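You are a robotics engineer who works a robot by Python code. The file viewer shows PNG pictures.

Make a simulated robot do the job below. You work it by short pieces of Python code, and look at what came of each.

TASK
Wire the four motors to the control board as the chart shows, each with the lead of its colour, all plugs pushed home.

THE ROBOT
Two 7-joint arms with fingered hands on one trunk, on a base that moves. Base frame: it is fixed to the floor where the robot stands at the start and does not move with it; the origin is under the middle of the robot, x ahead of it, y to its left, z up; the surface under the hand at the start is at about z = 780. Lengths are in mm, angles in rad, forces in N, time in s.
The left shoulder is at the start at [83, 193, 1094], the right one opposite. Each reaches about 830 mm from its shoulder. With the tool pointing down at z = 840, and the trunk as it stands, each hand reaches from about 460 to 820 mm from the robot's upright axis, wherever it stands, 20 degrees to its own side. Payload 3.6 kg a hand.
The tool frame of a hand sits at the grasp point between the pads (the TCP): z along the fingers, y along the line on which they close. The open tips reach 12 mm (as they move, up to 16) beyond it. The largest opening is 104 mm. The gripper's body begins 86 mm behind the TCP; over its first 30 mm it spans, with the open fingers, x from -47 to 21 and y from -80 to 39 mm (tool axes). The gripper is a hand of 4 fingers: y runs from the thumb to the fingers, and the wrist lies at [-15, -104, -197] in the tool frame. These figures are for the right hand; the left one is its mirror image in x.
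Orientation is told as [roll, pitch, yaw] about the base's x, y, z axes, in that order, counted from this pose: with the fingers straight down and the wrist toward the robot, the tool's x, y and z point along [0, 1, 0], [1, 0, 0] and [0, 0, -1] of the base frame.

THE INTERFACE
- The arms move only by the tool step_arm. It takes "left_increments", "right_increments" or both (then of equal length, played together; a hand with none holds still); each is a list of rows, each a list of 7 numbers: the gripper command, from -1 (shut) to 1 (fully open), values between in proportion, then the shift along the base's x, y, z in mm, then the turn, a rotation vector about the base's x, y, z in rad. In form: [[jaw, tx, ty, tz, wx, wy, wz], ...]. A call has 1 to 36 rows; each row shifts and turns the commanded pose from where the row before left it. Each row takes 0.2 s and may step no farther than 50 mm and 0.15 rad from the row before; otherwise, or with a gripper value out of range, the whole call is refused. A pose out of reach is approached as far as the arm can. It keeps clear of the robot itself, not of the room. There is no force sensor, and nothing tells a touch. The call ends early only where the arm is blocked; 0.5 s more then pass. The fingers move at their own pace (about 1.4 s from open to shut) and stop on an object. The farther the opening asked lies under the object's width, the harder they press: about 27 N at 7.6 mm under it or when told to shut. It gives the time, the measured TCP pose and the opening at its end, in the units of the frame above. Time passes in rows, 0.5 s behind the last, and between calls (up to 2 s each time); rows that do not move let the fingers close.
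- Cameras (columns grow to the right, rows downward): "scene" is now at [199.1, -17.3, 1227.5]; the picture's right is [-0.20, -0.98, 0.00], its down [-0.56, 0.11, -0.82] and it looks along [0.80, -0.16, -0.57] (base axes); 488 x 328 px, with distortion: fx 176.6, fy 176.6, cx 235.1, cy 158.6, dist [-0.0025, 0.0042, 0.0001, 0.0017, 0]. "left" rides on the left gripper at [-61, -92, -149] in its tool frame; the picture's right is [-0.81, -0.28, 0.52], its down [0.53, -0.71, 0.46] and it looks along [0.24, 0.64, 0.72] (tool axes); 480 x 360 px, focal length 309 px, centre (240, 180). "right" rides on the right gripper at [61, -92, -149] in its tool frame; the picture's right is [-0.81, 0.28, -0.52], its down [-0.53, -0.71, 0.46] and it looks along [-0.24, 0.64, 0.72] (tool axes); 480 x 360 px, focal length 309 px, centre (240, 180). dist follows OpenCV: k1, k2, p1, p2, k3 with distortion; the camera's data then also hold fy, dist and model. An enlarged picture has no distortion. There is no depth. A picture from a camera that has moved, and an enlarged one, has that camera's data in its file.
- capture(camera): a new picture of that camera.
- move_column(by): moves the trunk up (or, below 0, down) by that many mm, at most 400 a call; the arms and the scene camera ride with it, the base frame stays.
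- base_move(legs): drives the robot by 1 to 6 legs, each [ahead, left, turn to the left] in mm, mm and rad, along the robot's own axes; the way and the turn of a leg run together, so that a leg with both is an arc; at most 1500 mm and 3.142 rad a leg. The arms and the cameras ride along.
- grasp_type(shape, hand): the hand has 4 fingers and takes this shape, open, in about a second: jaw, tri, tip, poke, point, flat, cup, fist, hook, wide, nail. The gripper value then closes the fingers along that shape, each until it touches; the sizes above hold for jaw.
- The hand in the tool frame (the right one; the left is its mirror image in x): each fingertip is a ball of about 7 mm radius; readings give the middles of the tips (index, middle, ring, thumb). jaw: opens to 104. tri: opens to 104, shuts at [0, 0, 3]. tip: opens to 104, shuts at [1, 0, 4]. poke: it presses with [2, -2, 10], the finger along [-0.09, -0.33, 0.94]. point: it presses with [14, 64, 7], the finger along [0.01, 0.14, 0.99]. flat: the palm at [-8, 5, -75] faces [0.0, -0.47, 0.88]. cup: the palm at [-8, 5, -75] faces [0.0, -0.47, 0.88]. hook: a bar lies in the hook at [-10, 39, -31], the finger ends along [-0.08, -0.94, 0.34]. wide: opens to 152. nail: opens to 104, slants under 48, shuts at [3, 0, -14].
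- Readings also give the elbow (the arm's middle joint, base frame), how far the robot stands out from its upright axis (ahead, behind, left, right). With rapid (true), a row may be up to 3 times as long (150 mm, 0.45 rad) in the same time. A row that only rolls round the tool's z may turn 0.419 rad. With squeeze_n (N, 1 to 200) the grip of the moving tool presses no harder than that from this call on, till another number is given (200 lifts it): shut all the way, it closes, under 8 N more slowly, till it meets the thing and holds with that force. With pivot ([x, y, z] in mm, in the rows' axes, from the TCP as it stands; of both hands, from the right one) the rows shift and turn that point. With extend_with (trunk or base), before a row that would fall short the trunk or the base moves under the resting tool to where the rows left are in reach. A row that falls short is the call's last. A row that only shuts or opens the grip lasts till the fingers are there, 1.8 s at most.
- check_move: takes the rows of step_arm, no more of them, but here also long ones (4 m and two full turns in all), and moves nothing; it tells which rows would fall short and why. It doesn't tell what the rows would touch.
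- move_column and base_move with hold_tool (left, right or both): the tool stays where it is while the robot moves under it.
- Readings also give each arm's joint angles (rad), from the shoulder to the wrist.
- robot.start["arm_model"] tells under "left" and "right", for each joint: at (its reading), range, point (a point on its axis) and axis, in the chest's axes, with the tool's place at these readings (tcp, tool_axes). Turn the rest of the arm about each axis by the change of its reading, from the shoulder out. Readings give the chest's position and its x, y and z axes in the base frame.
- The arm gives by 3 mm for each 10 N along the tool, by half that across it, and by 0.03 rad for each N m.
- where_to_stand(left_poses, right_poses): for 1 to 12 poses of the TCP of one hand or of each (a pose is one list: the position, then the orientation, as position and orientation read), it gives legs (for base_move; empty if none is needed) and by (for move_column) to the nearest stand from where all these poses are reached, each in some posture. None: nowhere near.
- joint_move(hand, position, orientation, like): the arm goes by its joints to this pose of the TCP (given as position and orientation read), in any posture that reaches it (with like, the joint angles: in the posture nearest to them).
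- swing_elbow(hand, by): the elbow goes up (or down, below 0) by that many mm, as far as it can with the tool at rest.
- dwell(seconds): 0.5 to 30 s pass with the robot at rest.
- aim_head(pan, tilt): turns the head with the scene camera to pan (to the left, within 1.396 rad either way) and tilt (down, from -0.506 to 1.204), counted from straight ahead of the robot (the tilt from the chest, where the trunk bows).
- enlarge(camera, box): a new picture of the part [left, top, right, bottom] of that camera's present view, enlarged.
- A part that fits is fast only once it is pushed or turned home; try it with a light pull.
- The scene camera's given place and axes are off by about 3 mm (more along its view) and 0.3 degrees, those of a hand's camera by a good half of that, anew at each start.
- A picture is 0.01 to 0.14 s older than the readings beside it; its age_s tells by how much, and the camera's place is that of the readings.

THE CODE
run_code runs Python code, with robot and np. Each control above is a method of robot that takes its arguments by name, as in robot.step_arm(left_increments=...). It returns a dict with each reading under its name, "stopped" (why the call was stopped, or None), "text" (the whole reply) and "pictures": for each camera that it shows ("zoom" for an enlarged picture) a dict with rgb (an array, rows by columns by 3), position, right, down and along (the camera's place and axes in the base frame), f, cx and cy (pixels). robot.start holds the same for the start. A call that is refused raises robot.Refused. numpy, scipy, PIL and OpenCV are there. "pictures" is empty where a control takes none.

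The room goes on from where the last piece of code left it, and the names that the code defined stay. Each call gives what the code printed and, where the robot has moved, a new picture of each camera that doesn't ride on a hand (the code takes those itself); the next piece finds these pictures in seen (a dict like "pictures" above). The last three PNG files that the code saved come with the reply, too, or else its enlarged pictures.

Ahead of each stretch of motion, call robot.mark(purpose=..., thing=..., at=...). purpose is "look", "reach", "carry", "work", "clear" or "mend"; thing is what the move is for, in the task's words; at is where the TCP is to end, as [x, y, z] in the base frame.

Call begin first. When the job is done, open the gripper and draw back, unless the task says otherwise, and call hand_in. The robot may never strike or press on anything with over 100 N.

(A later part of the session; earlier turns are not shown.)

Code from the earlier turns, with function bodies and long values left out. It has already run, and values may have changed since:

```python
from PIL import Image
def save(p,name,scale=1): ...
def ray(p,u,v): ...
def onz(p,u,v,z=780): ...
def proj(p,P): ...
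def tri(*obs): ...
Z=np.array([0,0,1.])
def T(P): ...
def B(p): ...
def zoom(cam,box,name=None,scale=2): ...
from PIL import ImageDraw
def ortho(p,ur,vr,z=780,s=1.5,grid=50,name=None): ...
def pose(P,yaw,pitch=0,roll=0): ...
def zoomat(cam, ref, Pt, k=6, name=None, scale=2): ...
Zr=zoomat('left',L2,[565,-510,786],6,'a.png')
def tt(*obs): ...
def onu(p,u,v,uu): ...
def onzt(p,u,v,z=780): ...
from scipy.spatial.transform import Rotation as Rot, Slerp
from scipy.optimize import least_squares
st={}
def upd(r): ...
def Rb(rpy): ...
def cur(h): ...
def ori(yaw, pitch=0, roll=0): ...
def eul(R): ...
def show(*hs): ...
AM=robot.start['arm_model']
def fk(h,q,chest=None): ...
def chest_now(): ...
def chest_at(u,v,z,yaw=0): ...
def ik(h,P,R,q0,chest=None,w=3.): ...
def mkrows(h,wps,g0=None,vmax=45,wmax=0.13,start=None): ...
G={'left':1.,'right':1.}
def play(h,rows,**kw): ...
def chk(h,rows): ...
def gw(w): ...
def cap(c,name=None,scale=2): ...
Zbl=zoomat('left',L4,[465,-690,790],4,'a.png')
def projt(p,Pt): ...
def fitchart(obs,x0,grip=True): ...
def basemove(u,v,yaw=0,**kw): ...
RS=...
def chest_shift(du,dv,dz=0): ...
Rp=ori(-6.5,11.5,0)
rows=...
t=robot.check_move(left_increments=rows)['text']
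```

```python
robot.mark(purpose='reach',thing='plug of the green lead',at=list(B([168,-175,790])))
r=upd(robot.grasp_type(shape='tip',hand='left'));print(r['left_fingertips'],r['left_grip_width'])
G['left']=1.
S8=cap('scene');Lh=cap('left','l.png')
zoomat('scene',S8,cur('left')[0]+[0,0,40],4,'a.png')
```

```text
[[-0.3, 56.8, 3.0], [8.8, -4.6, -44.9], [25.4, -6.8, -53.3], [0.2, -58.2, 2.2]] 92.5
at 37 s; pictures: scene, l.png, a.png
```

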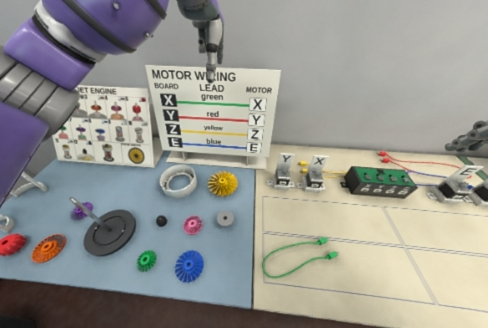

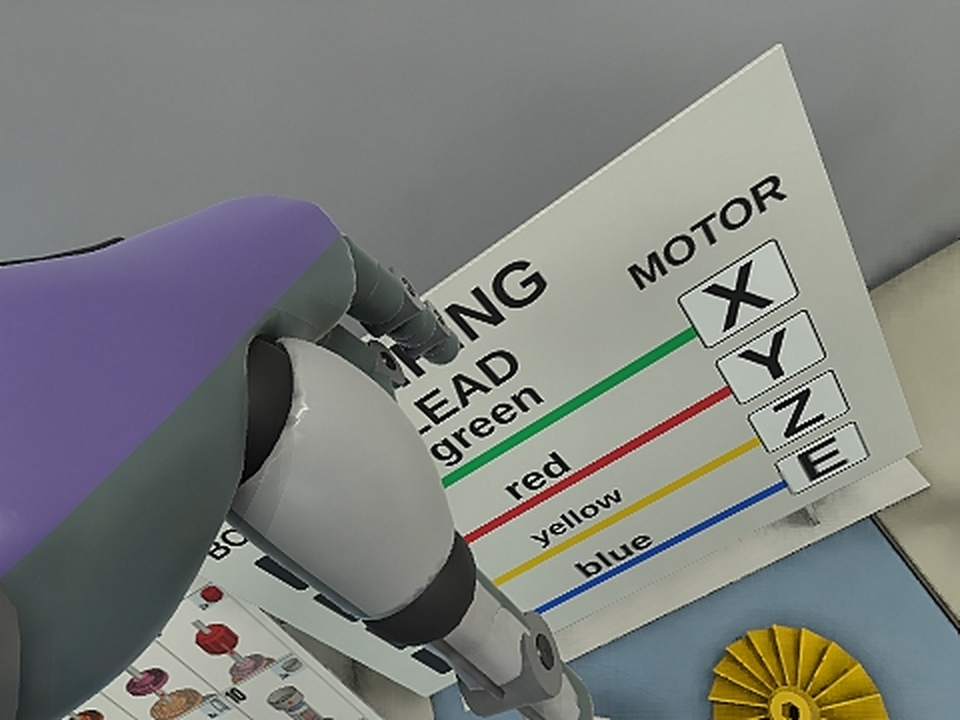

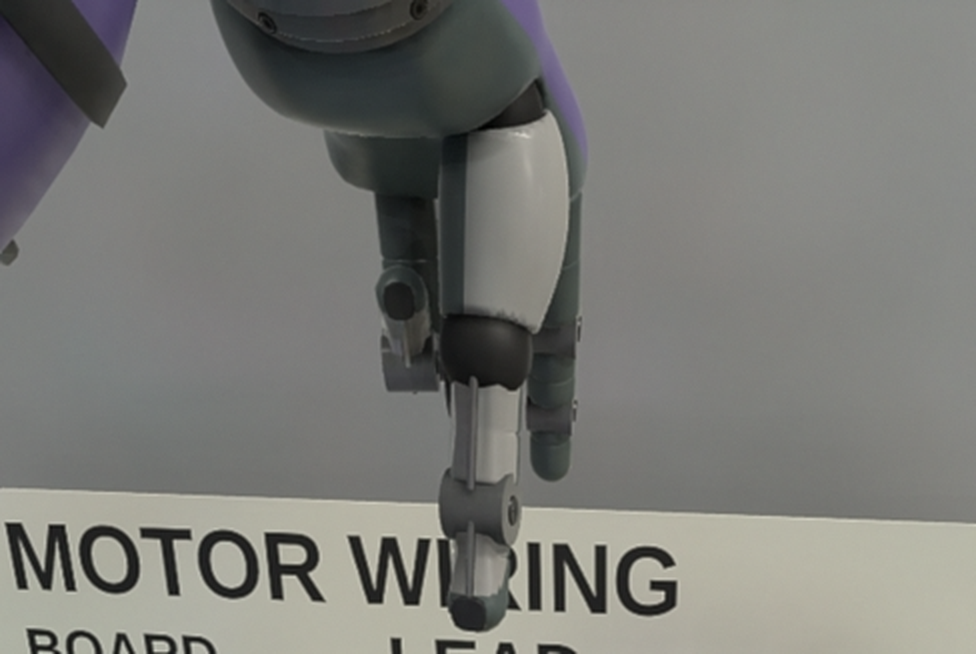

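```python
def oriB(h,phi,tilt=30,roll=0):
    """index side toward the plug's tip (heading phi, deg); fingers tilted toward the tip; roll about the plug's axis"""
    d=np.array([np.cos(np.radians(phi)),np.sin(np.radians(phi)),0]);t=np.radians(tilt)
    z=np.cos(t)*-Z+np.sin(t)*d; idx=np.cos(t)*d+np.sin(t)*Z
    x=idx if h=='right' else -idx
    R=np.stack([x,np.cross(z,x),z],1)
    return Rot.from_rotvec(d*np.radians(roll)).as_matrix()@R
def margin(h,q):
    lo,hi=np.array(AM[h]['range']).T;return np.minimum(q-lo,hi-q)
def ikpath(h,poses,q0,ch,verbose=True):
    q=np.array(q0,float);p0,R0_,_=fk(h,q,ch)
    for P,R in poses:
        P=np.array(P,float);rv=Rot.from_matrix(R@R0_.T).as_rotvec();worst=0
        n=max(2,int(max(np.linalg.norm(P-p0)/60,np.linalg.norm(rv)/.25)))
        for i in range(1,n+1):
            q,e1,e2=ik(h,p0+(P-p0)*i/n,Rot.from_rotvec(rv*i/n).as_matrix()@R0_,q,ch);worst=max(worst,e1+300*e2)
        pts=fk(h,q,ch)[2]
        if verbose:print(h,P,'q',q,'err',round(worst,1),'marg',round(margin(h,q).min(),2),'elb',pts[3].round(),'wr',pts[5].round())
        p0,R0_=P,R
    return q
def chest_at(u,v,z,yaw=0):
    x=np.interp(z,[1105,1200,1314],[64.5,46,-17]);p=np.interp(z,[1105,1200,1314],[.576,.412,.12])
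    Rz=Rot.from_euler('z',yaw,degrees=True).as_matrix()
    return np.array([u,v,z])+Rz@np.array([x,0,0]),Rz@Rot.from_euler('y',p).as_matrix()
for bu,bv,bz in((-250,-450,1200),(-200,-450,1200),(-200,-450,1120)):
    print('---',bu,bv,bz);ch=chest_at(bu,bv,bz)
    ikpath('left',[([146,-183,791],oriB('left',-67)),([340,-338,815],oriB('left',0)),([340,-175,815],oriB('left',0)),([340,-62,815],oriB('left',0)),([340,-467,815],oriB('left',0))],st['left_joint angles'],ch)
    ikpath('right',[([340,-735,815],oriB('right',0)),([340,-467,815],oriB('right',0)),([540,-508,791],oriB('right',90,10))],st['right_joint angles'],ch)
```

```text
--- -250 -450 1200
left [ 146. -183.  791.] q [ 0.63  1.42 -1.07  2.16 -0.14 -0.59  2.24] err 0.0 marg 0.35 elb [-156.   47. 1125.] wr [   6. -121.  954.]
left [ 340. -338.  815.] q [ 1.14  0.17 -0.99  1.37 -0.12 -1.87  2.47] err 0.0 marg 0.14 elb [  34. -228.  970.] wr [ 228. -442.  978.]
left [ 340. -175.  815.] q [ 1.05  0.56 -0.86  1.57  0.01 -1.69  2.37] err 0.0 marg 0.31 elb [  -7. -110.  981.] wr [ 228. -279.  978.]
left [340. -62. 815.] q [ 1.    0.77 -0.77  1.52  0.13 -1.47  2.29] err 0.0 marg 0.54 elb [ -37.  -54. 1006.] wr [ 228. -166.  978.]
left [ 340. -467.  815.] q [ 1.24 -0.21 -1.05  0.94 -0.17 -1.83  2.58] err 0.0 marg 0.18 elb [  45. -348. 1001.] wr [ 228. -571.  978.]
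right [ 340. -735.  815.] q [ 0.84  0.34 -0.43  1.57 -0.32 -1.63  2.04] err 0.0 marg 0.38 elb [ -38. -734.  931.] wr [ 228. -631.  978.]
right [ 340. -467.  815.] q [ 1.05 -0.24 -0.7   1.09 -0.58 -1.78  2.33] err 0.0 marg 0.16 elb [   9. -551.  964.] wr [ 228. -363.  978.]
right [ 540. -508.  791.] q [ 1.55 -0.1  -0.39  0.19  0.35 -0.59  0.23] err 69.6 marg 0.16 elb [ 107. -601. 1087.] wr [ 377. -563.  991.]
--- -200 -450 1200
left [ 146. -183.  791.] q [ 0.66  1.52 -1.27  2.26 -0.42 -0.65  2.5 ] err 0.0 marg 0.25 elb [-116.   53. 1151.] wr [   6. -121.  954.]
left [ 340. -338.  815.] q [ 1.09  0.26 -1.08  1.6  -0.08 -2.    2.56] err 0.0 marg 0.01 elb [  68. -202.  960.] wr [ 228. -442.  978.]
left [ 340. -175.  815.] q [ 0.99  0.68 -0.93  1.78  0.06 -1.78  2.48] err 0.0 marg 0.23 elb [ 19. -79. 986.] wr [ 228. -279.  978.]
left [340. -62. 815.] q [ 0.93  0.93 -0.84  1.74  0.18 -1.53  2.43] err 0.0 marg 0.48 elb [ -18.  -21. 1023.] wr [ 228. -166.  978.]
left [ 340. -467.  815.] q [ 1.34 -0.07 -1.41  1.21  0.23 -1.99  2.86] err 0.0 marg 0.02 elb [ 115. -307. 1011.] wr [ 228. -571.  978.]
right [ 340. -735.  815.] q [ 0.69  0.37 -0.4   1.78 -0.34 -1.7   2.03] err 0.0 marg 0.31 elb [ -30. -746.  916.] wr [ 228. -631.  978.]
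right [ 340. -467.  815.] q [ 0.89 -0.2  -0.74  1.34 -0.65 -1.89  2.29] err 0.0 marg 0.12 elb [  23. -562.  934.] wr [ 228. -363.  978.]
right [ 540. -508.  791.] q [ 1.55 -0.09 -0.56  0.19  0.51 -0.63  0.25] err 13.8 marg 0.16 elb [ 155. -599. 1084.] wr [ 424. -558.  984.]
--- -200 -450 1120
left [ 146. -183.  791.] q [ 1.09  1.76 -1.44  2.51 -0.22 -0.63  2.39] err 10.7 marg 0.0 elb [-134.   54. 1137.] wr [   6. -121.  954.]
left [ 340. -338.  815.] q [ 1.8   0.42 -1.61  1.79  0.66 -2.01  3.  ] err 23.6 marg 0.0 elb [ 160. -157. 1016.] wr [ 239. -433.  978.]
left [ 340. -175.  815.] q [ 1.83  0.88 -1.65  2.    0.59 -1.82  2.88] err 0.0 marg 0.12 elb [  89.  -34. 1043.] wr [ 228. -279.  978.]
left [340. -62. 815.] q [ 1.84  1.16 -1.66  1.95  0.55 -1.55  2.71] err 0.0 marg 0.3 elb [  22.   17. 1065.] wr [ 228. -166.  978.]
left [ 340. -467.  815.] q [ 1.82 -0.02 -1.63  1.36  0.72 -2.01  3.  ] err 38.7 marg 0.0 elb [ 176. -292. 1017.] wr [ 252. -569.  976.]
right [ 340. -735.  815.] q [ 0.96  0.52 -0.48  2.   -0.17 -1.97  2.04] err 0.0 marg 0.04 elb [  12. -786.  865.] wr [ 228. -631.  978.]
right [ 340. -467.  815.] q [ 1.   -0.31 -0.62  1.56 -0.88 -2.01  2.  ] err 0.0 marg 0.0 elb [  27. -531.  857.] wr [ 228. -363.  978.]
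right [ 540. -508.  791.] q [ 1.56  0.02 -0.47  0.78  0.34 -1.06  0.38] err 0.0 marg 0.42 elb [ 157. -635.  966.] wr [ 436. -557.  983.]
at 37 s; pictures: none, as the robot has not moved
```

```python
def px(u,v): return np.array([u/2-.25,v/2-.25])
# standing plug: a along the plug, b to its left, c up from the table
def fitstand(p,obs,x0):
    def f(x):
        u,v,ph,L,H,W=x;R=Rot.from_euler('z',ph,degrees=True).as_matrix();e=[]
        for (a,b,c),uv in obs: e+=list(projt(p,np.array([u,v,780])+R@np.array([a*L/2,b*H/2,c*W]))-px(*uv))
        return e
    s=least_squares(f,x0);print(s.x,np.abs(s.fun).max());return s.x
fitstand(RS['G'],[((-1,1,1),(372,173)),((1,1,1),(600,196)),((1,-1,1),(580,292)),((-1,-1,1),(349,269)),((-1,-1,0),(344,327)),((1,-1,0),(570,348))],[183,-166,-67,22,11,17])
fitstand(RS['G'],[((-1,1,1),(283,522)),((1,1,1),(524,537)),((1,-1,1),(503,644)),((-1,-1,1),(258,631)),((-1,-1,0),(258,677)),((1,-1,0),(493,689))],[146,-183,-67,22,11,17])
for uv in((592,237),(583,271),(657,240),(651,277),(678,256),(675,270),(249,215),(245,263),(357,216),(346,282)): print(uv,onzt(RS['G'],*px(*uv),794.5 if uv[0]>500 else 788.5))
fitstand(Zr,[((1,1,1),(495,469)),((1,-1,1),(470,425)),((-1,-1,1),(587,372)),((-1,1,1),(610,416)),((1,1,0),(518,517)),((-1,1,0),(633,464))],[540,-508,90,22,11,17])
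fitstand(Zbl,[((-1,-1,1),(577,243)),((-1,1,1),(543,222)),((1,1,1),(612,148)),((1,-1,1),(647,168)),((-1,-1,0),(598,294)),((1,-1,0),(667,219))],[478,-725,-90,22,11,17])
robot.mark(purpose='reach',thing='plug of the green lead',at=list(B([146,-183,791])))
basemove(-255,-480,0);upd(robot.aim_head(pan=0.25,tilt=0.85));show()
S9=cap('scene','s.png',3);L9=cap('left','l.png')
```

```text
[ 179.71 -168.56  -64.87   21.86   11.43   18.29] 0.5155344043992045
[ 143.75 -185.32  -64.62   21.75   11.68   17.45] 0.6325770847402055
(592, 237) [ 186.4  -177.48  794.5 ]
(583, 271) [ 182.59 -179.1   794.5 ]
(657, 240) [ 189.5  -183.06  794.5 ]
(651, 277) [ 185.5  -185.13  794.5 ]
(678, 256) [ 189.   -185.93  794.5 ]
(675, 270) [ 187.44 -186.65  794.5 ]
(249, 215) [ 173.32 -147.54  788.5 ]
(245, 263) [ 168.6  -150.62  788.5 ]
(357, 216) [ 178.54 -155.97  788.5 ]
(346, 282) [ 171.67 -159.76  788.5 ]
[ 538.41 -510.71   82.91   21.68   10.59   18.71] 0.7082173209466873
[ 467.35 -730.46  -88.99   21.78   11.3    17.58] 0.7478488724549948
left p [ 341.76 -379.17 1173.6 ] ypr [ 1.09  0.11 -0.11] w 98.0 q [2.028, 0.471, -0.979, 1.557, 0.988, -1.787, 0.855] elb [  98.12 -169.   1213.2 ]
right p [ 134.26 -837.31 1108.8 ] ypr [0.86 0.   0.06] w 103.8 q [0.508, 1.279, 0.599, 2.297, 1.384, -1.717, 0.548] elb [-151.   -980.22 1120.9 ]
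base [-253.49 -486.03] 0.016 chest [-206.31 -487.99 1200.7 ] pitch 0.413 stopped None t 43.8
at 45 s; pictures: scene, s.png, l.png
```

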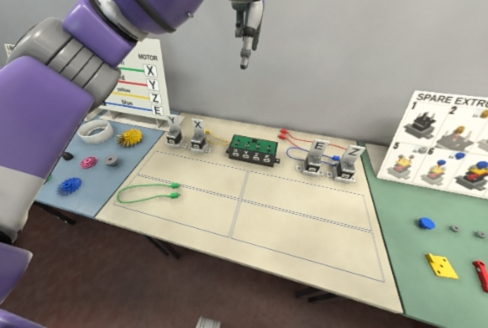

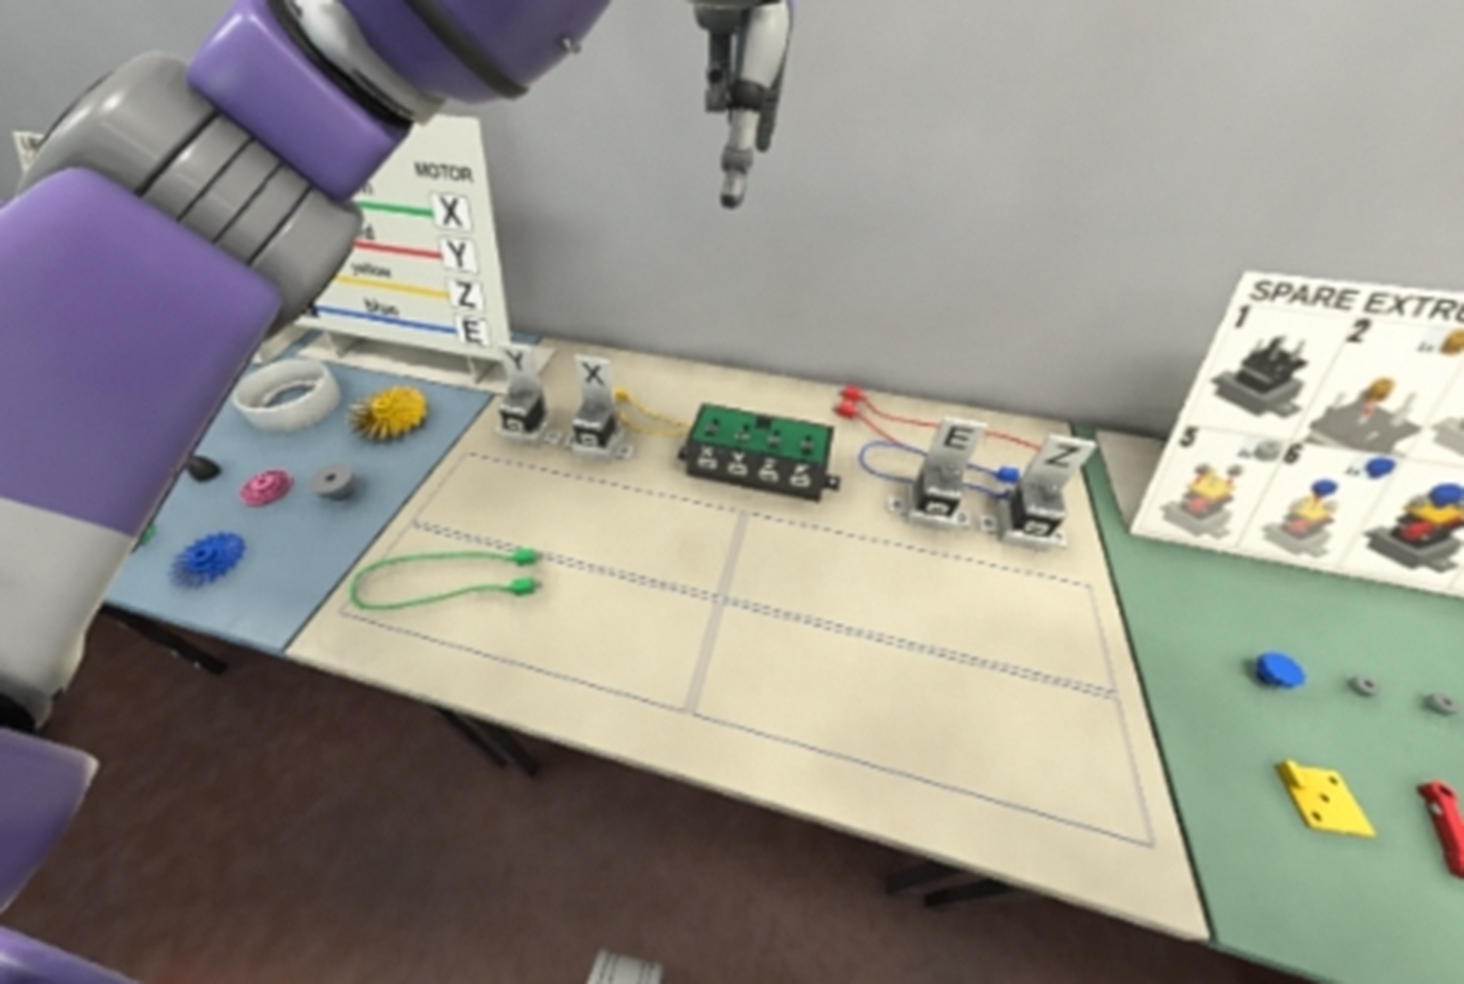

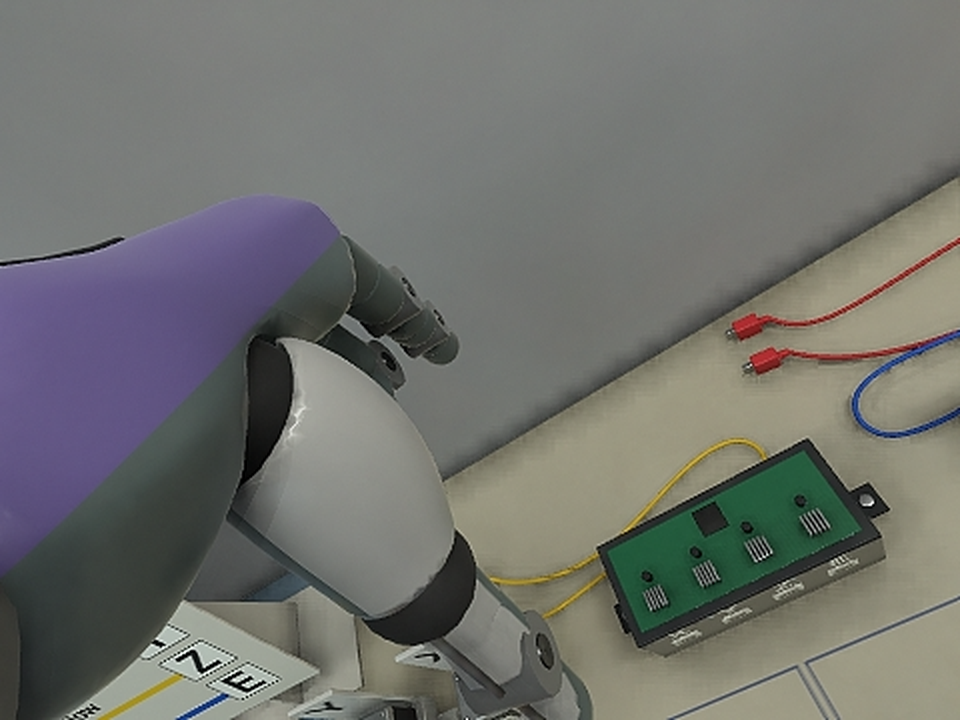

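```python
ZS=zoomat('scene',S9,[360,-400,810],4)
Rg=oriB('left',-64.7,30)
robot.mark(purpose='reach',thing='plug of the green lead',at=list(B([143.7,-185.3,830])))
rows=mkrows('left',[([190,-230,960],oriB('left',-70,22),gw(55),45),([143.7,-185.3,835],Rg,gw(40),35)])
t=robot.check_move(left_increments=rows)['text'];print(t)
if 'short' not in t: play('left',rows);show('left')
print(st['left_fingertips'])
Lg=cap('left','l.png');Zg2=zoomat('left',Lg,[150,-182,789],3,'a.png')
```

```text
every row is in reach
left fingertips at the last pose, as now bent (base frame): [[752.0, 18.0, 834.0], [689.0, 49.0, 872.0], [686.0, 67.0, 871.0], [635.0, 16.0, 834.0]]
left p [ 142.44 -185.53  835.3 ] ypr [ 25.32  -0.11 -30.08] w 34.8 q [0.723, 1.58, -1.063, 2.222, -0.045, -0.531, 2.265] elb [-174.07   17.65 1175.5 ]
base [-253.49 -486.03] 0.016 chest [-206.35 -487.9  1201.1 ] pitch 0.413 stopped None t 49.9
[[-0.1, 19.3, 3.2], [8.2, -4.3, -47.9], [24.8, -7.2, -56.2], [-0.1, -22.3, 2.3]]
at 50 s; pictures: scene, l.png, a.png
```

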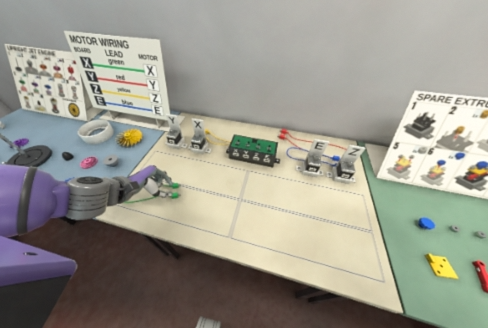

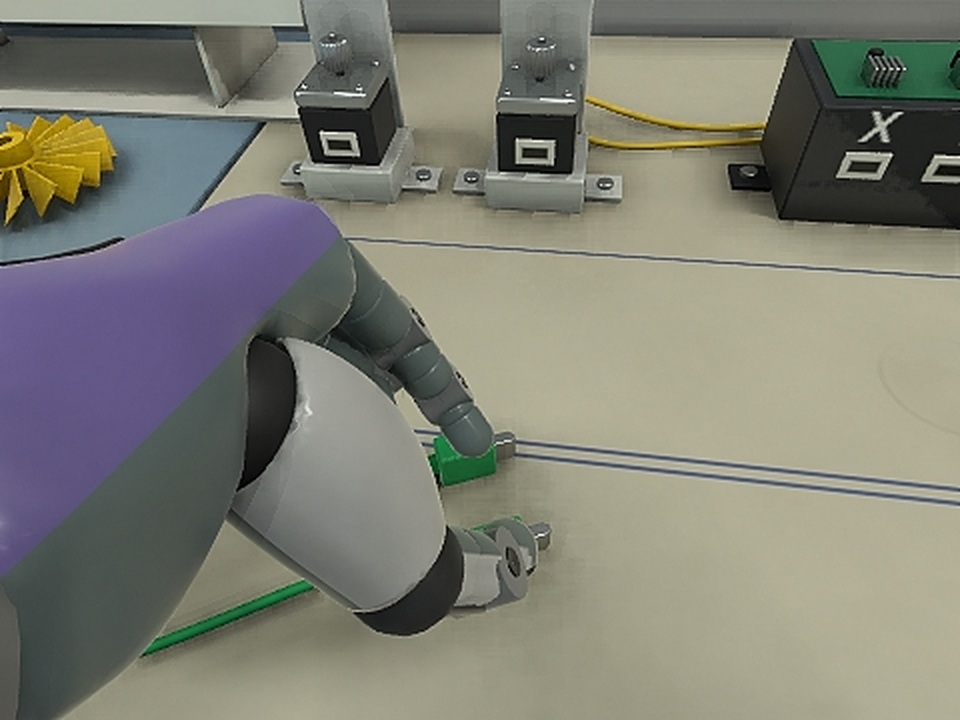

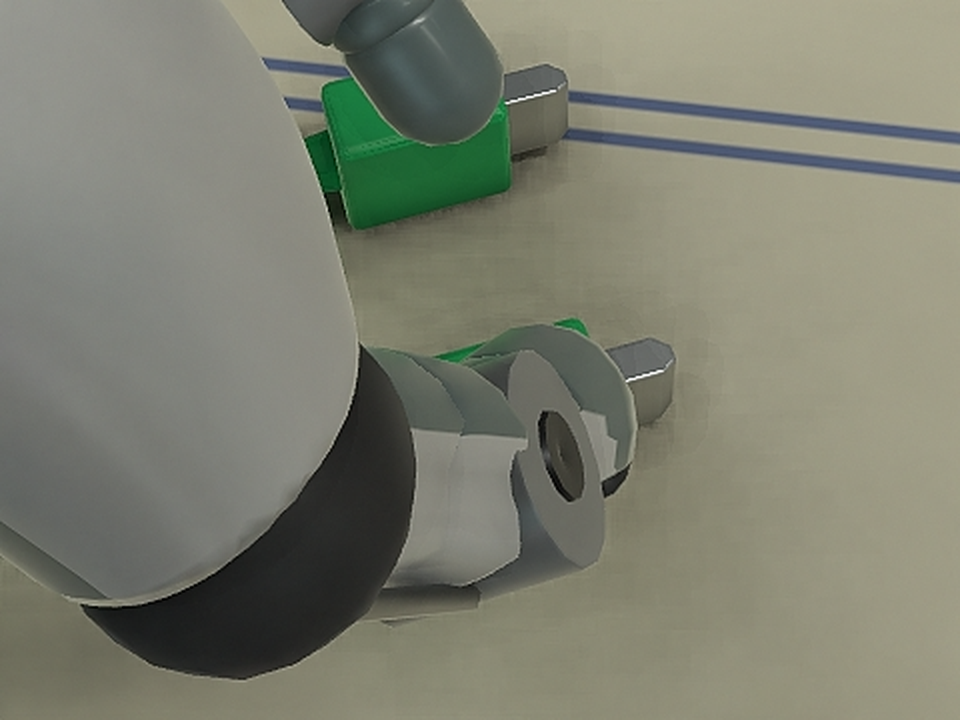

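```python
PL,PW,PH=22.,18.,11.3; TLn,TW,THk=9.,13.,4.4
def plugR(phi,pitch=0,roll=0): # x toward the tip, y wide, z thin; pitch>0 = tip down
    return Rot.from_euler('xyz',[roll,pitch,phi],degrees=True).as_matrix()
def boxedges(a0,a1,w0,h0,w1=None,h1=None):
    w1=w0 if w1 is None else w1;h1=h0 if h1 is None else h1
    c=[(1,1),(1,-1),(-1,-1),(-1,1)];E=[]
    for i in range(4):
        s,t=c[i];s2,t2=c[(i+1)%4]
        E+=[([a0,s*w0/2,t*h0/2],[a1,s*w1/2,t*h1/2]),([a0,s*w0/2,t*h0/2],[a0,s2*w0/2,t2*h0/2]),([a1,s*w1/2,t*h1/2],[a1,s2*w1/2,t2*h1/2])]
    return E
def plugedges(): return boxedges(-PL/2,PL/2,PW,PH)+boxedges(PL/2,PL/2+TLn-2,TW,THk)+boxedges(PL/2+TLn-2,PL/2+TLn,TW,THk,TW-3,THk-2.4)
def overlay(p,plugs=(),pts=(),segs=(),name='a.png',scale=2):
    im=Image.fromarray(p['rgb']);im=im.resize((im.width*scale,im.height*scale),Image.LANCZOS);d=ImageDraw.Draw(im)
    f=lambda P:tuple((projt(p,P)+.5)*scale-.5)
    for c,R in plugs:
        for a,b in plugedges(): d.line([f(c+R@np.array(a)),f(c+R@np.array(b))],fill=(255,0,255))
    for a,b in segs:d.line([f(a),f(b)],fill=(0,255,255))
    for P in pts:
        x,y=f(P);d.line([x-6,y,x+6,y],fill=(255,255,0));d.line([x,y-6,x,y+6],fill=(255,255,0))
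    im.save(name)
def tips(h):
    p,R=cur(h);return [p+R@np.array(t) for t in st[h+'_fingertips']]
overlay(Zg2,[(np.array([179.7,-168.6,789]),plugR(-64.8,0,90)),(np.array([143.75,-185.3,789]),plugR(-64.7,0,90))],[tips('left')[0],tips('left')[3]])
ZmX=zoomat('left',Lg,[362,-175,812],6,'b.png');ZbX=zoomat('left',Lg,[360,-345,812],6,'c.png');ZmY=zoomat('left',Lg,[362,-62,812],6)
```

```text
at 50 s; pictures: a.png, b.png, c.png
```

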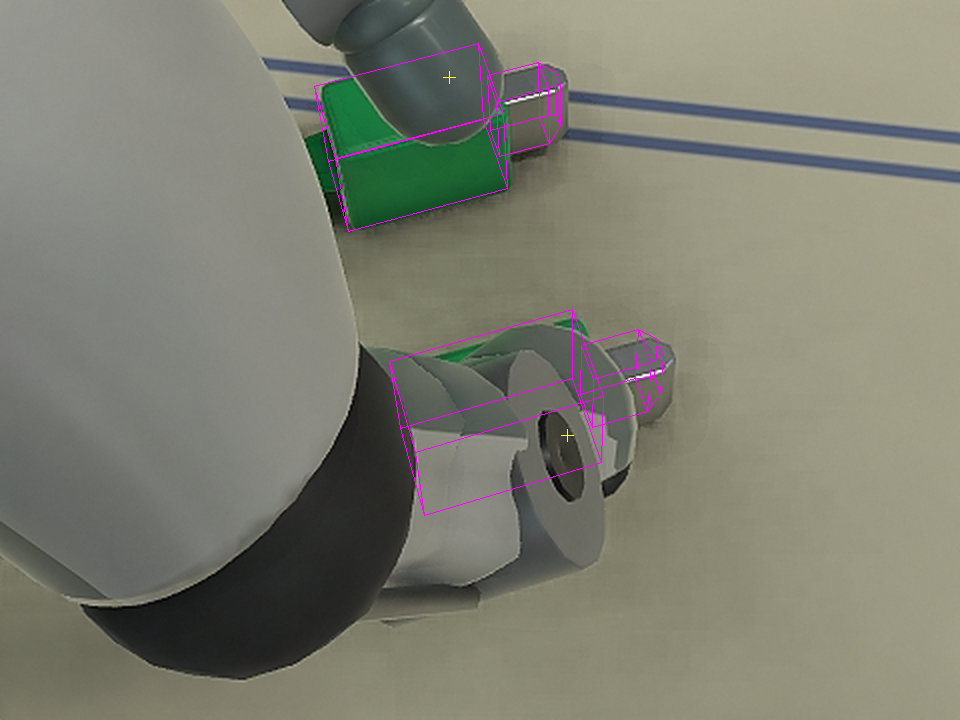

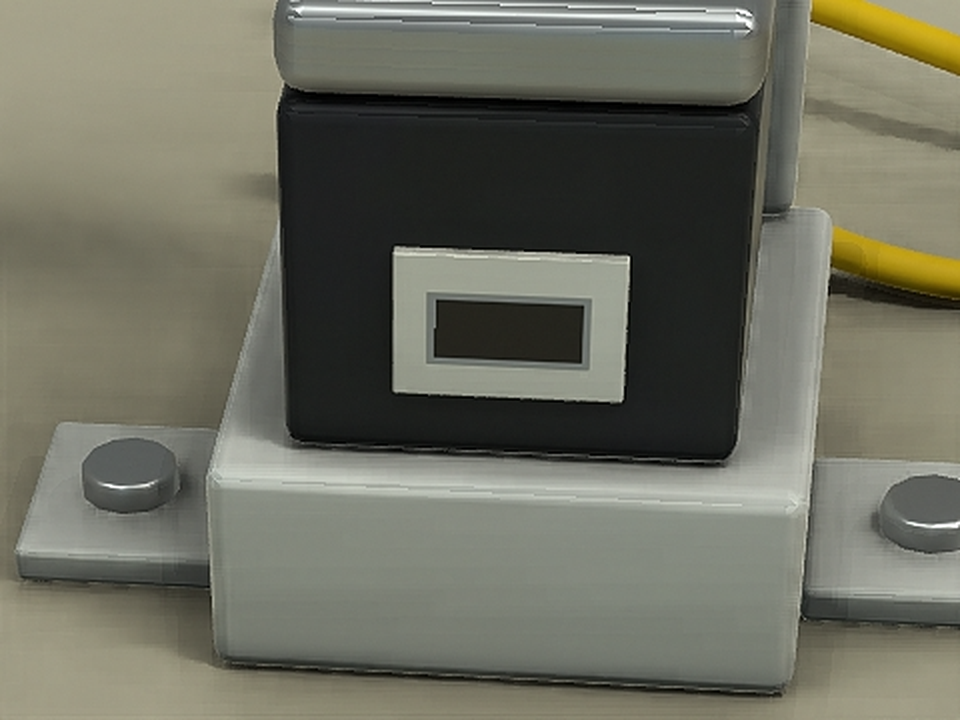

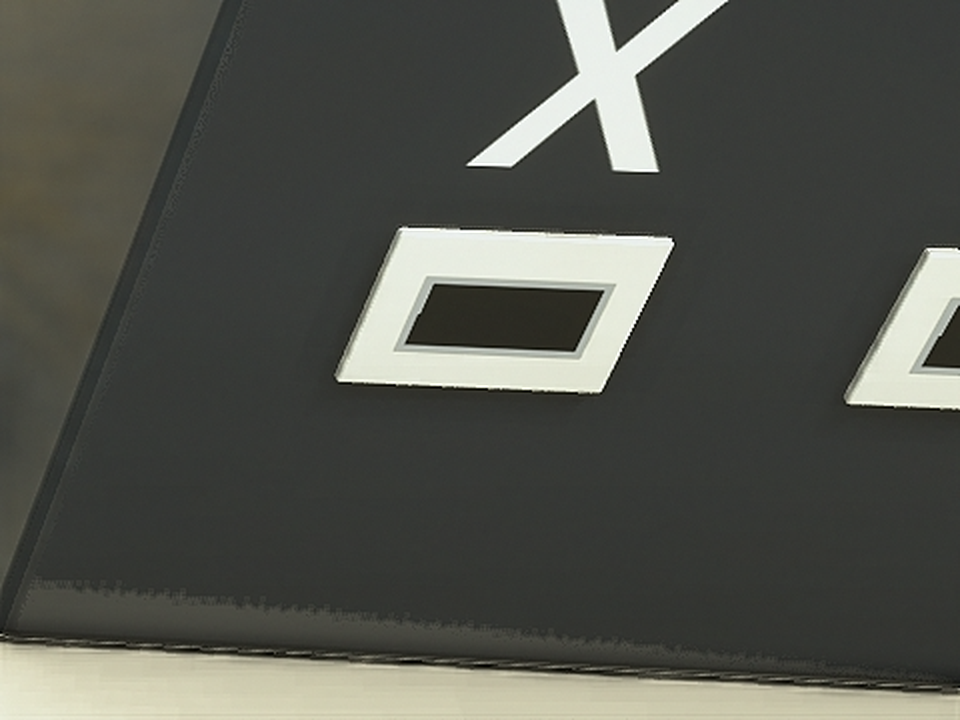

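```python
ub=np.mean([onzt(ZbX,*px(*uv))[0] for uv in((10,638),(950,689))]);print('board face u',ub,[onzt(ZbX,*px(*uv)) for uv in((2,637),(950,689))])
for n,uv in dict(f1=(402,230),f2=(674,241),f3=(603,394),f4=(338,380),g1=(428,276),g2=(617,284),g3=(582,359),g4=(393,350),h1=(436,284),h2=(604,290),h3=(575,351),h4=(405,344)).items():print(n,onu(ZbX,*px(*uv),ub-.5))
um=[onzt(ZmX,*px(*uv)) for uv in((228,661),(780,690))];print(um)
for n,uv in dict(f1=(394,250),f2=(630,258),f3=(623,403),f4=(392,392),g1=(428,293),g2=(591,298),g3=(588,370),g4=(428,363),h1=(436,299),h2=(584,305),h3=(581,363),h4=(434,357)).items():print(n,onu(ZmX,*px(*uv),um[0][0]+3.5))
save(RS['X'],'a.png',2);save(RS['B'],'b.png',2);save(ZmY,'c.png',2)
```

```text
board face u 362.6112635305333 [array([ 362.41, -316.24,  780.  ]), array([ 362.89, -398.02,  780.  ])]
f1 [ 362.11 -335.14  822.97]
f2 [ 362.11 -356.38  823.03]
f3 [ 362.11 -356.83  808.52]
f4 [ 362.11 -335.3   808.64]
g1 [ 362.11 -338.75  818.86]
g2 [ 362.11 -353.66  818.9 ]
g3 [ 362.11 -353.82  811.76]
g4 [ 362.11 -338.62  811.77]
h1 [ 362.11 -339.66  818.16]
h2 [ 362.11 -352.89  818.3 ]
h3 [ 362.11 -352.97  812.49]
h4 [ 362.11 -339.35  812.4 ]
[array([ 357.37, -150.42,  780.  ]), array([ 357.98, -204.67,  780.  ])]
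f1 [ 360.87 -166.57  822.74]
f2 [ 360.87 -187.86  822.95]
f3 [ 360.87 -187.9   808.46]
f4 [ 360.87 -166.37  808.43]
g1 [ 360.87 -169.69  818.65]
g2 [ 360.87 -184.53  818.88]
g3 [ 360.87 -184.54  811.66]
g4 [ 360.87 -169.73  811.6 ]
h1 [ 360.87 -170.43  818.09]
h2 [ 360.87 -183.92  818.16]
h3 [ 360.87 -183.87  812.34]
h4 [ 360.87 -170.29  812.24]
at 50 s; pictures: a.png, b.png, c.png
```

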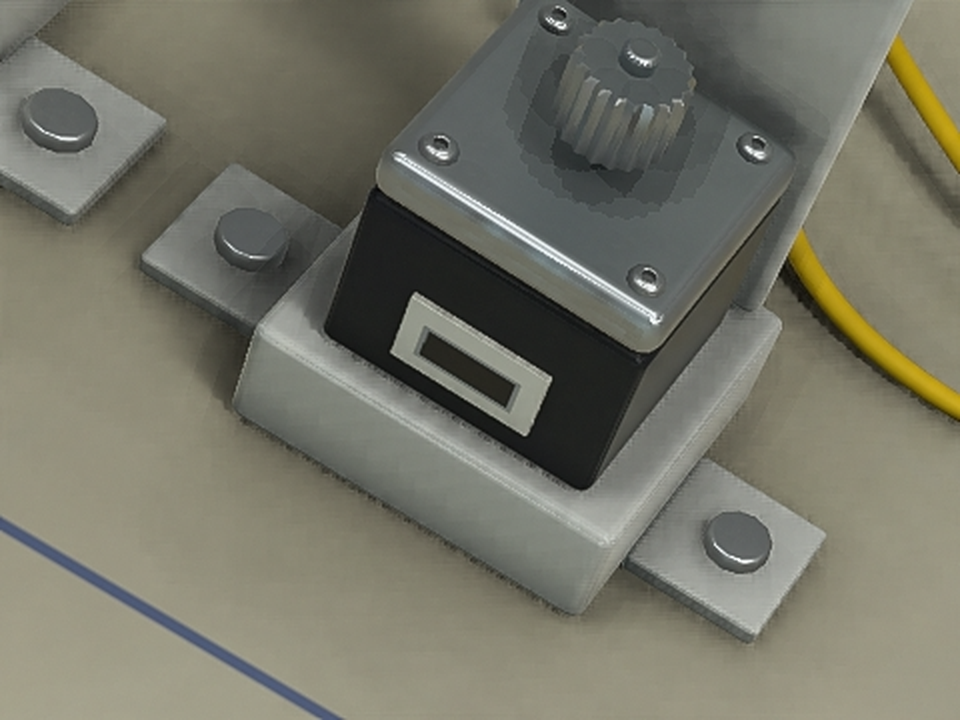

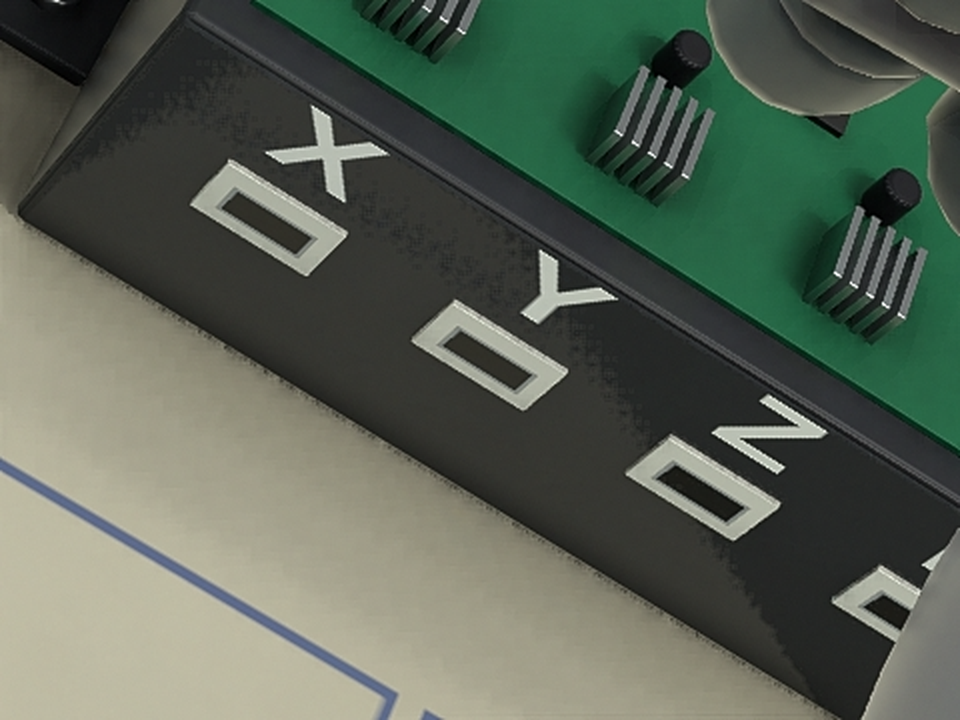

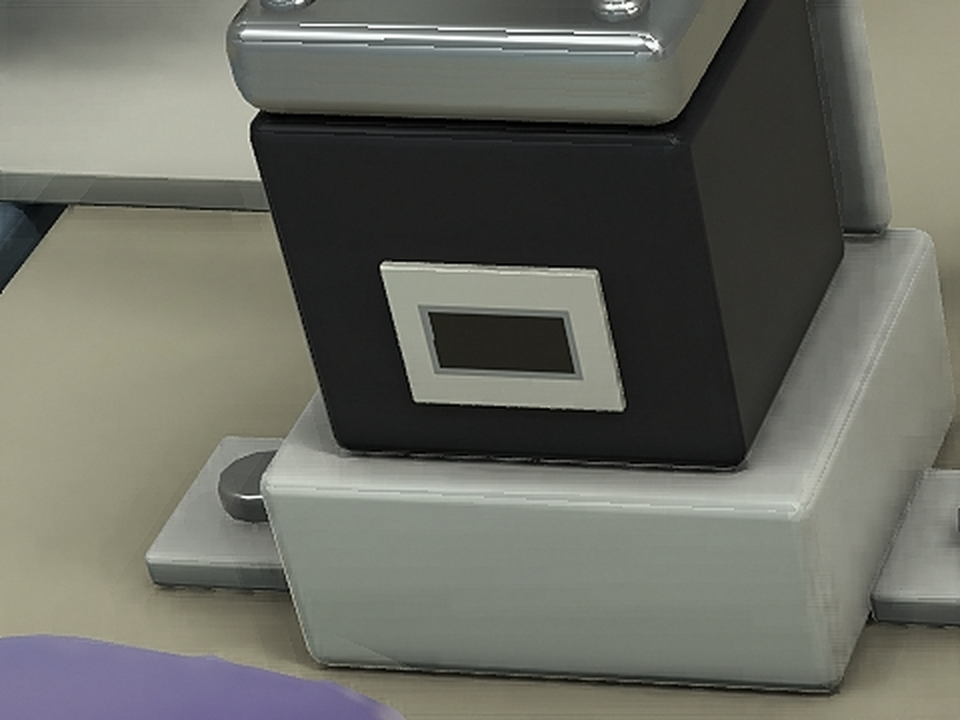

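```python
def go(h,wps,check=True,**kw):
    rows=mkrows(h,wps)
    if check:
        t=robot.check_move(**{h+'_increments':rows[:36]})['text']
        if 'short' in t: print('NOT MOVED:',t);return None
    return play(h,rows,**kw)
def flipwps(h,c,R,finger,path=((-22,15),(-18.3,15.3),(-12,19.5),(-5,21.5),(0,21.5))):
    y=R[:,1].copy();y[2]=0;y/=np.linalg.norm(y)
    f=-y if finger==0 else y
    piv=np.array([c[0],c[1],780.])+f*PH/2; off=R@np.array(st[h+'_fingertips'][finger])
    return [piv+f*a+Z*b-off for a,b in path]
W=flipwps('left',[143.6,-185.9],Rg,0)
robot.mark(purpose='work',thing='plug of the green lead (lay it flat)',at=list(B(W[-1])))
go('left',[(W[0]+[0,0,12],Rg,None,15),(W[0],None,None,8)]+[(w,None,None,5) for w in W[1:]]);show('left')
L=cap('left','l.png');zoomat('left',L,[135,-190,789],3,'a.png');S=cap('scene');zoomat('scene',S,[135,-170,800],5,'b.png')
```

```text
left p [ 121.52 -196.07  804.9 ] ypr [ 25.32  -0.06 -29.97] w 39.7 q [0.641, 1.524, -1.094, 2.21, -0.248, -0.578, 2.396] elb [-174.61   14.22 1160.1 ]
base [-253.49 -486.03] 0.016 chest [-206.4  -488.03 1201.1 ] pitch 0.413 stopped None t 52.1
at 52 s; pictures: scene, l.png, a.png, b.png
```

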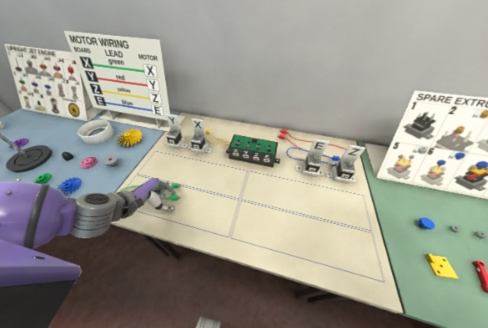

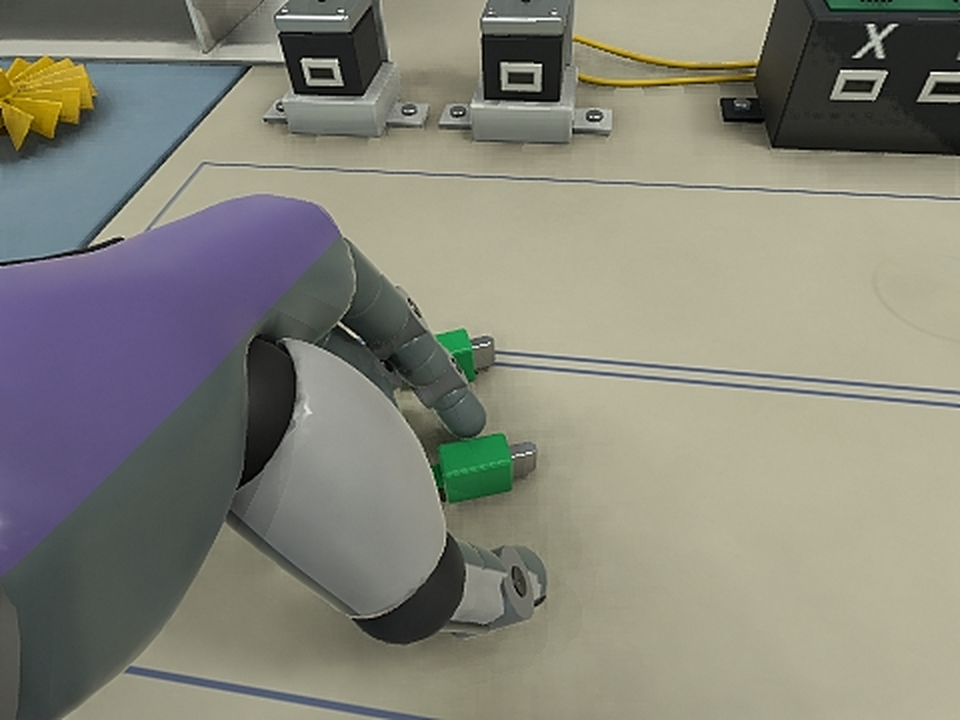

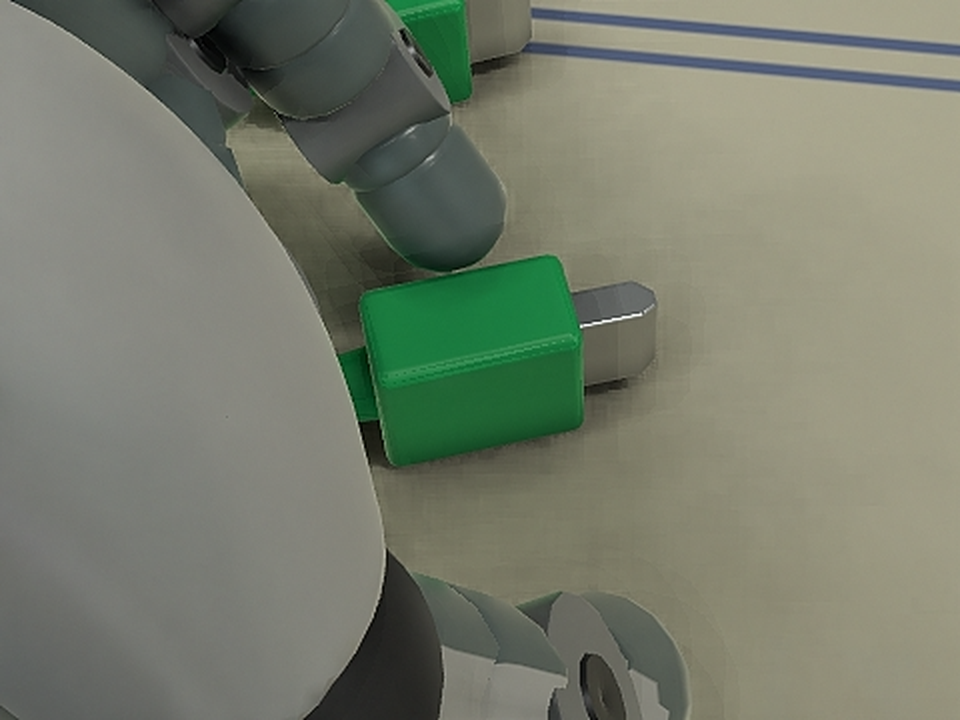

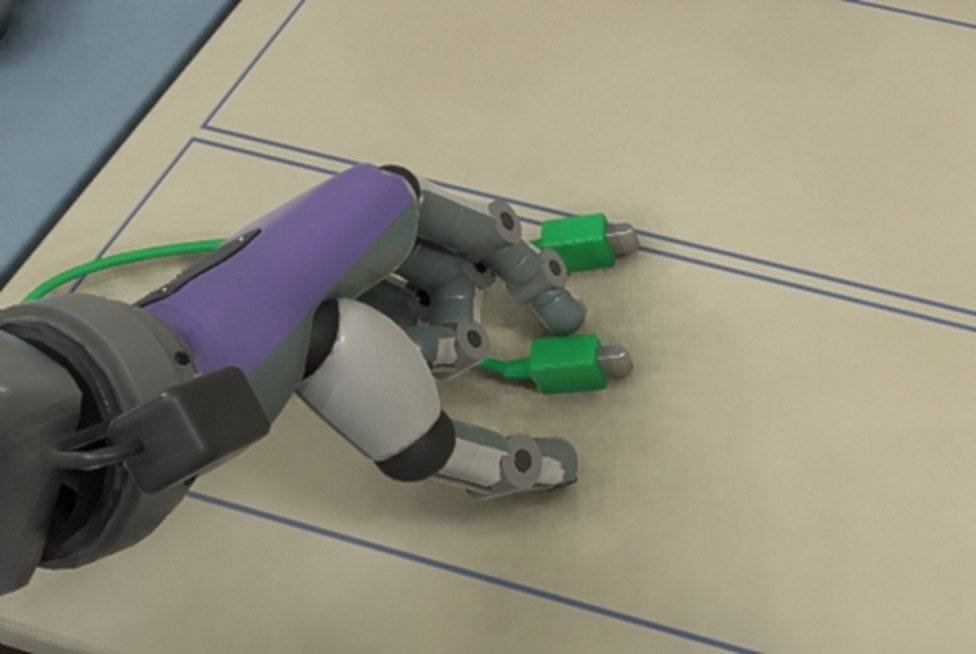

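```python
Za=zoomat('left',L,[135,-190,789],3)
def fitplug(views,x0,fix=None,pr=True):
    """views: list of (pic,[(model point,(u,v))]); x = u,v,z,phi,pitch,roll; fix: dict index->value (soft if tuple)"""
    fix=fix or {}
    def f(x):
        R=plugR(*x[3:]);e=[]
        for p,obs in views:
            k=np.linalg.norm(B(x[:3])-p['position'])/p['f']
            for m,uv in obs:e+=list((projt(p,x[:3]+R@np.array(m,float))-px(*uv))*k)
        for i,val in fix.items():
            e.append((x[i]-val[0])*val[1] if isinstance(val,tuple) else (x[i]-val)*30)
        return e
    s=least_squares(f,np.array(x0,float))
    if pr:print('fit',s.x,'maxres',np.abs(s.fun).max().round(2))
    return s.x
def bc(a,b,c):return [a*PL/2,b*PW/2,c*PH/2]
x=fitplug([(Za,[(bc(-1,1,-1),(357,290)),(bc(1,1,-1),(557,251)),(bc(1,1,1),(582,343)),(bc(-1,1,1),(381,388)),(bc(-1,-1,1),(393,468)),(bc(1,-1,1),(584,428))])],[135,-190,789,-65,0,90],{2:789,4:0,5:90})
print(st['left_fingertips'],tips('left')[0],tips('left')[3])
overlay(Za,[(x[:3],plugR(*x[3:]))],[tips('left')[0],tips('left')[3]])
y=Rg[:,1];piv=np.array([143.6,-185.9,780])-y*PH/2
print('tip rel pivot',(tips('left')[0]-piv)@-y,tips('left')[0][2]-780,'plug moved',(x[:3]-[143.6,-185.9,789])@-y)
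```

```text
fit [ 134.54 -189.59  789.    -68.34    0.     90.  ] maxres 0.52
[[0.6, 27.1, 4.9], [8.5, -4.2, -47.2], [25.4, -6.7, -55.2], [0.8, -28.7, 3.3]] [ 146.85 -186.21  800.38] [  95.99 -209.2   801.61]
tip rel pivot -8.45262475282934 20.382422736559874 plug moved 9.76449775878286
at 52 s; pictures: a.png
```

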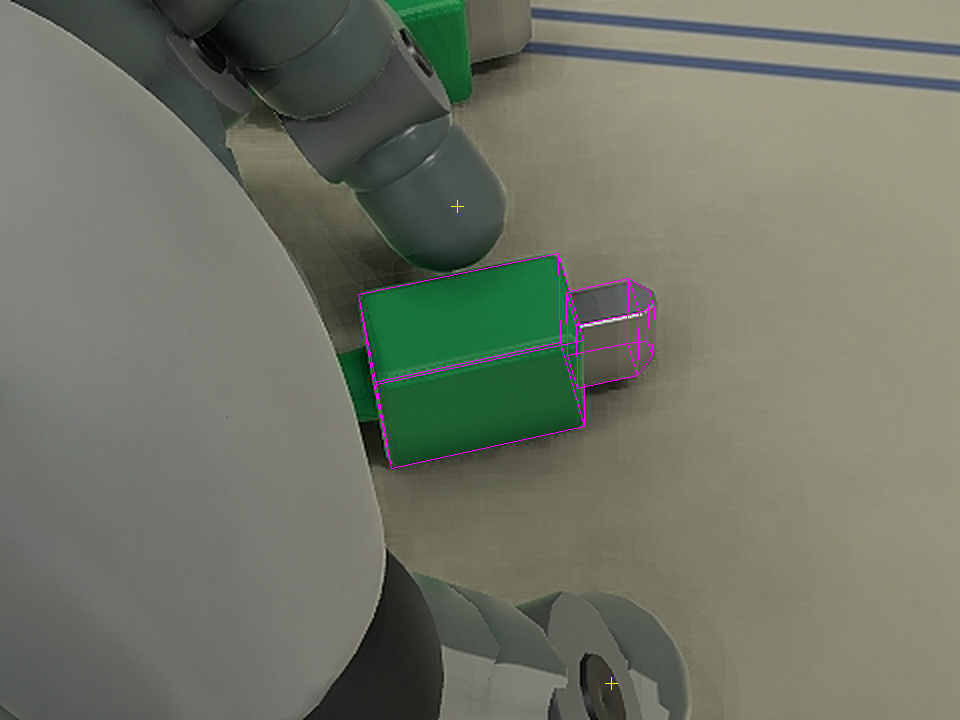

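```python
ROLL=((-9,26.5),(-3.5,23.6),(5,23.4),(12,21.8),(16,20.3))
Rg=oriB('left',-66.5,30)
W=flipwps('left',x[:2],Rg,0,path=((-16,25),)+ROLL)
robot.mark(purpose='mend',thing='plug of the green lead (lay it flat)',at=list(B(W[-1])))
go('left',[(W[0],Rg,None,6)]+[(w,None,None,5) for w in W[1:]]);show('left');print(st['left_fingertips'])
L=cap('left','l.png');Za=zoomat('left',L,[122,-195,789],3,'a.png');S=cap('scene');zoomat('scene',S,[125,-150,800],4,'b.png')
```

```text
left p [  92.36 -207.04  807.6 ] ypr [ 23.55  -0.86 -29.91] w 43.4 q [0.579, 1.574, -1.138, 2.288, -0.431, -0.623, 2.527] elb [-180.82   18.99 1170.1 ]
base [-253.49 -486.03] 0.016 chest [-206.49 -488.07 1201.1 ] pitch 0.412 stopped None t 54.6
[[0.3, 29.0, 3.3], [8.5, -4.2, -47.2], [25.4, -6.7, -55.2], [0.8, -28.7, 3.3]]
at 55 s; pictures: scene, l.png, a.png, b.png
```

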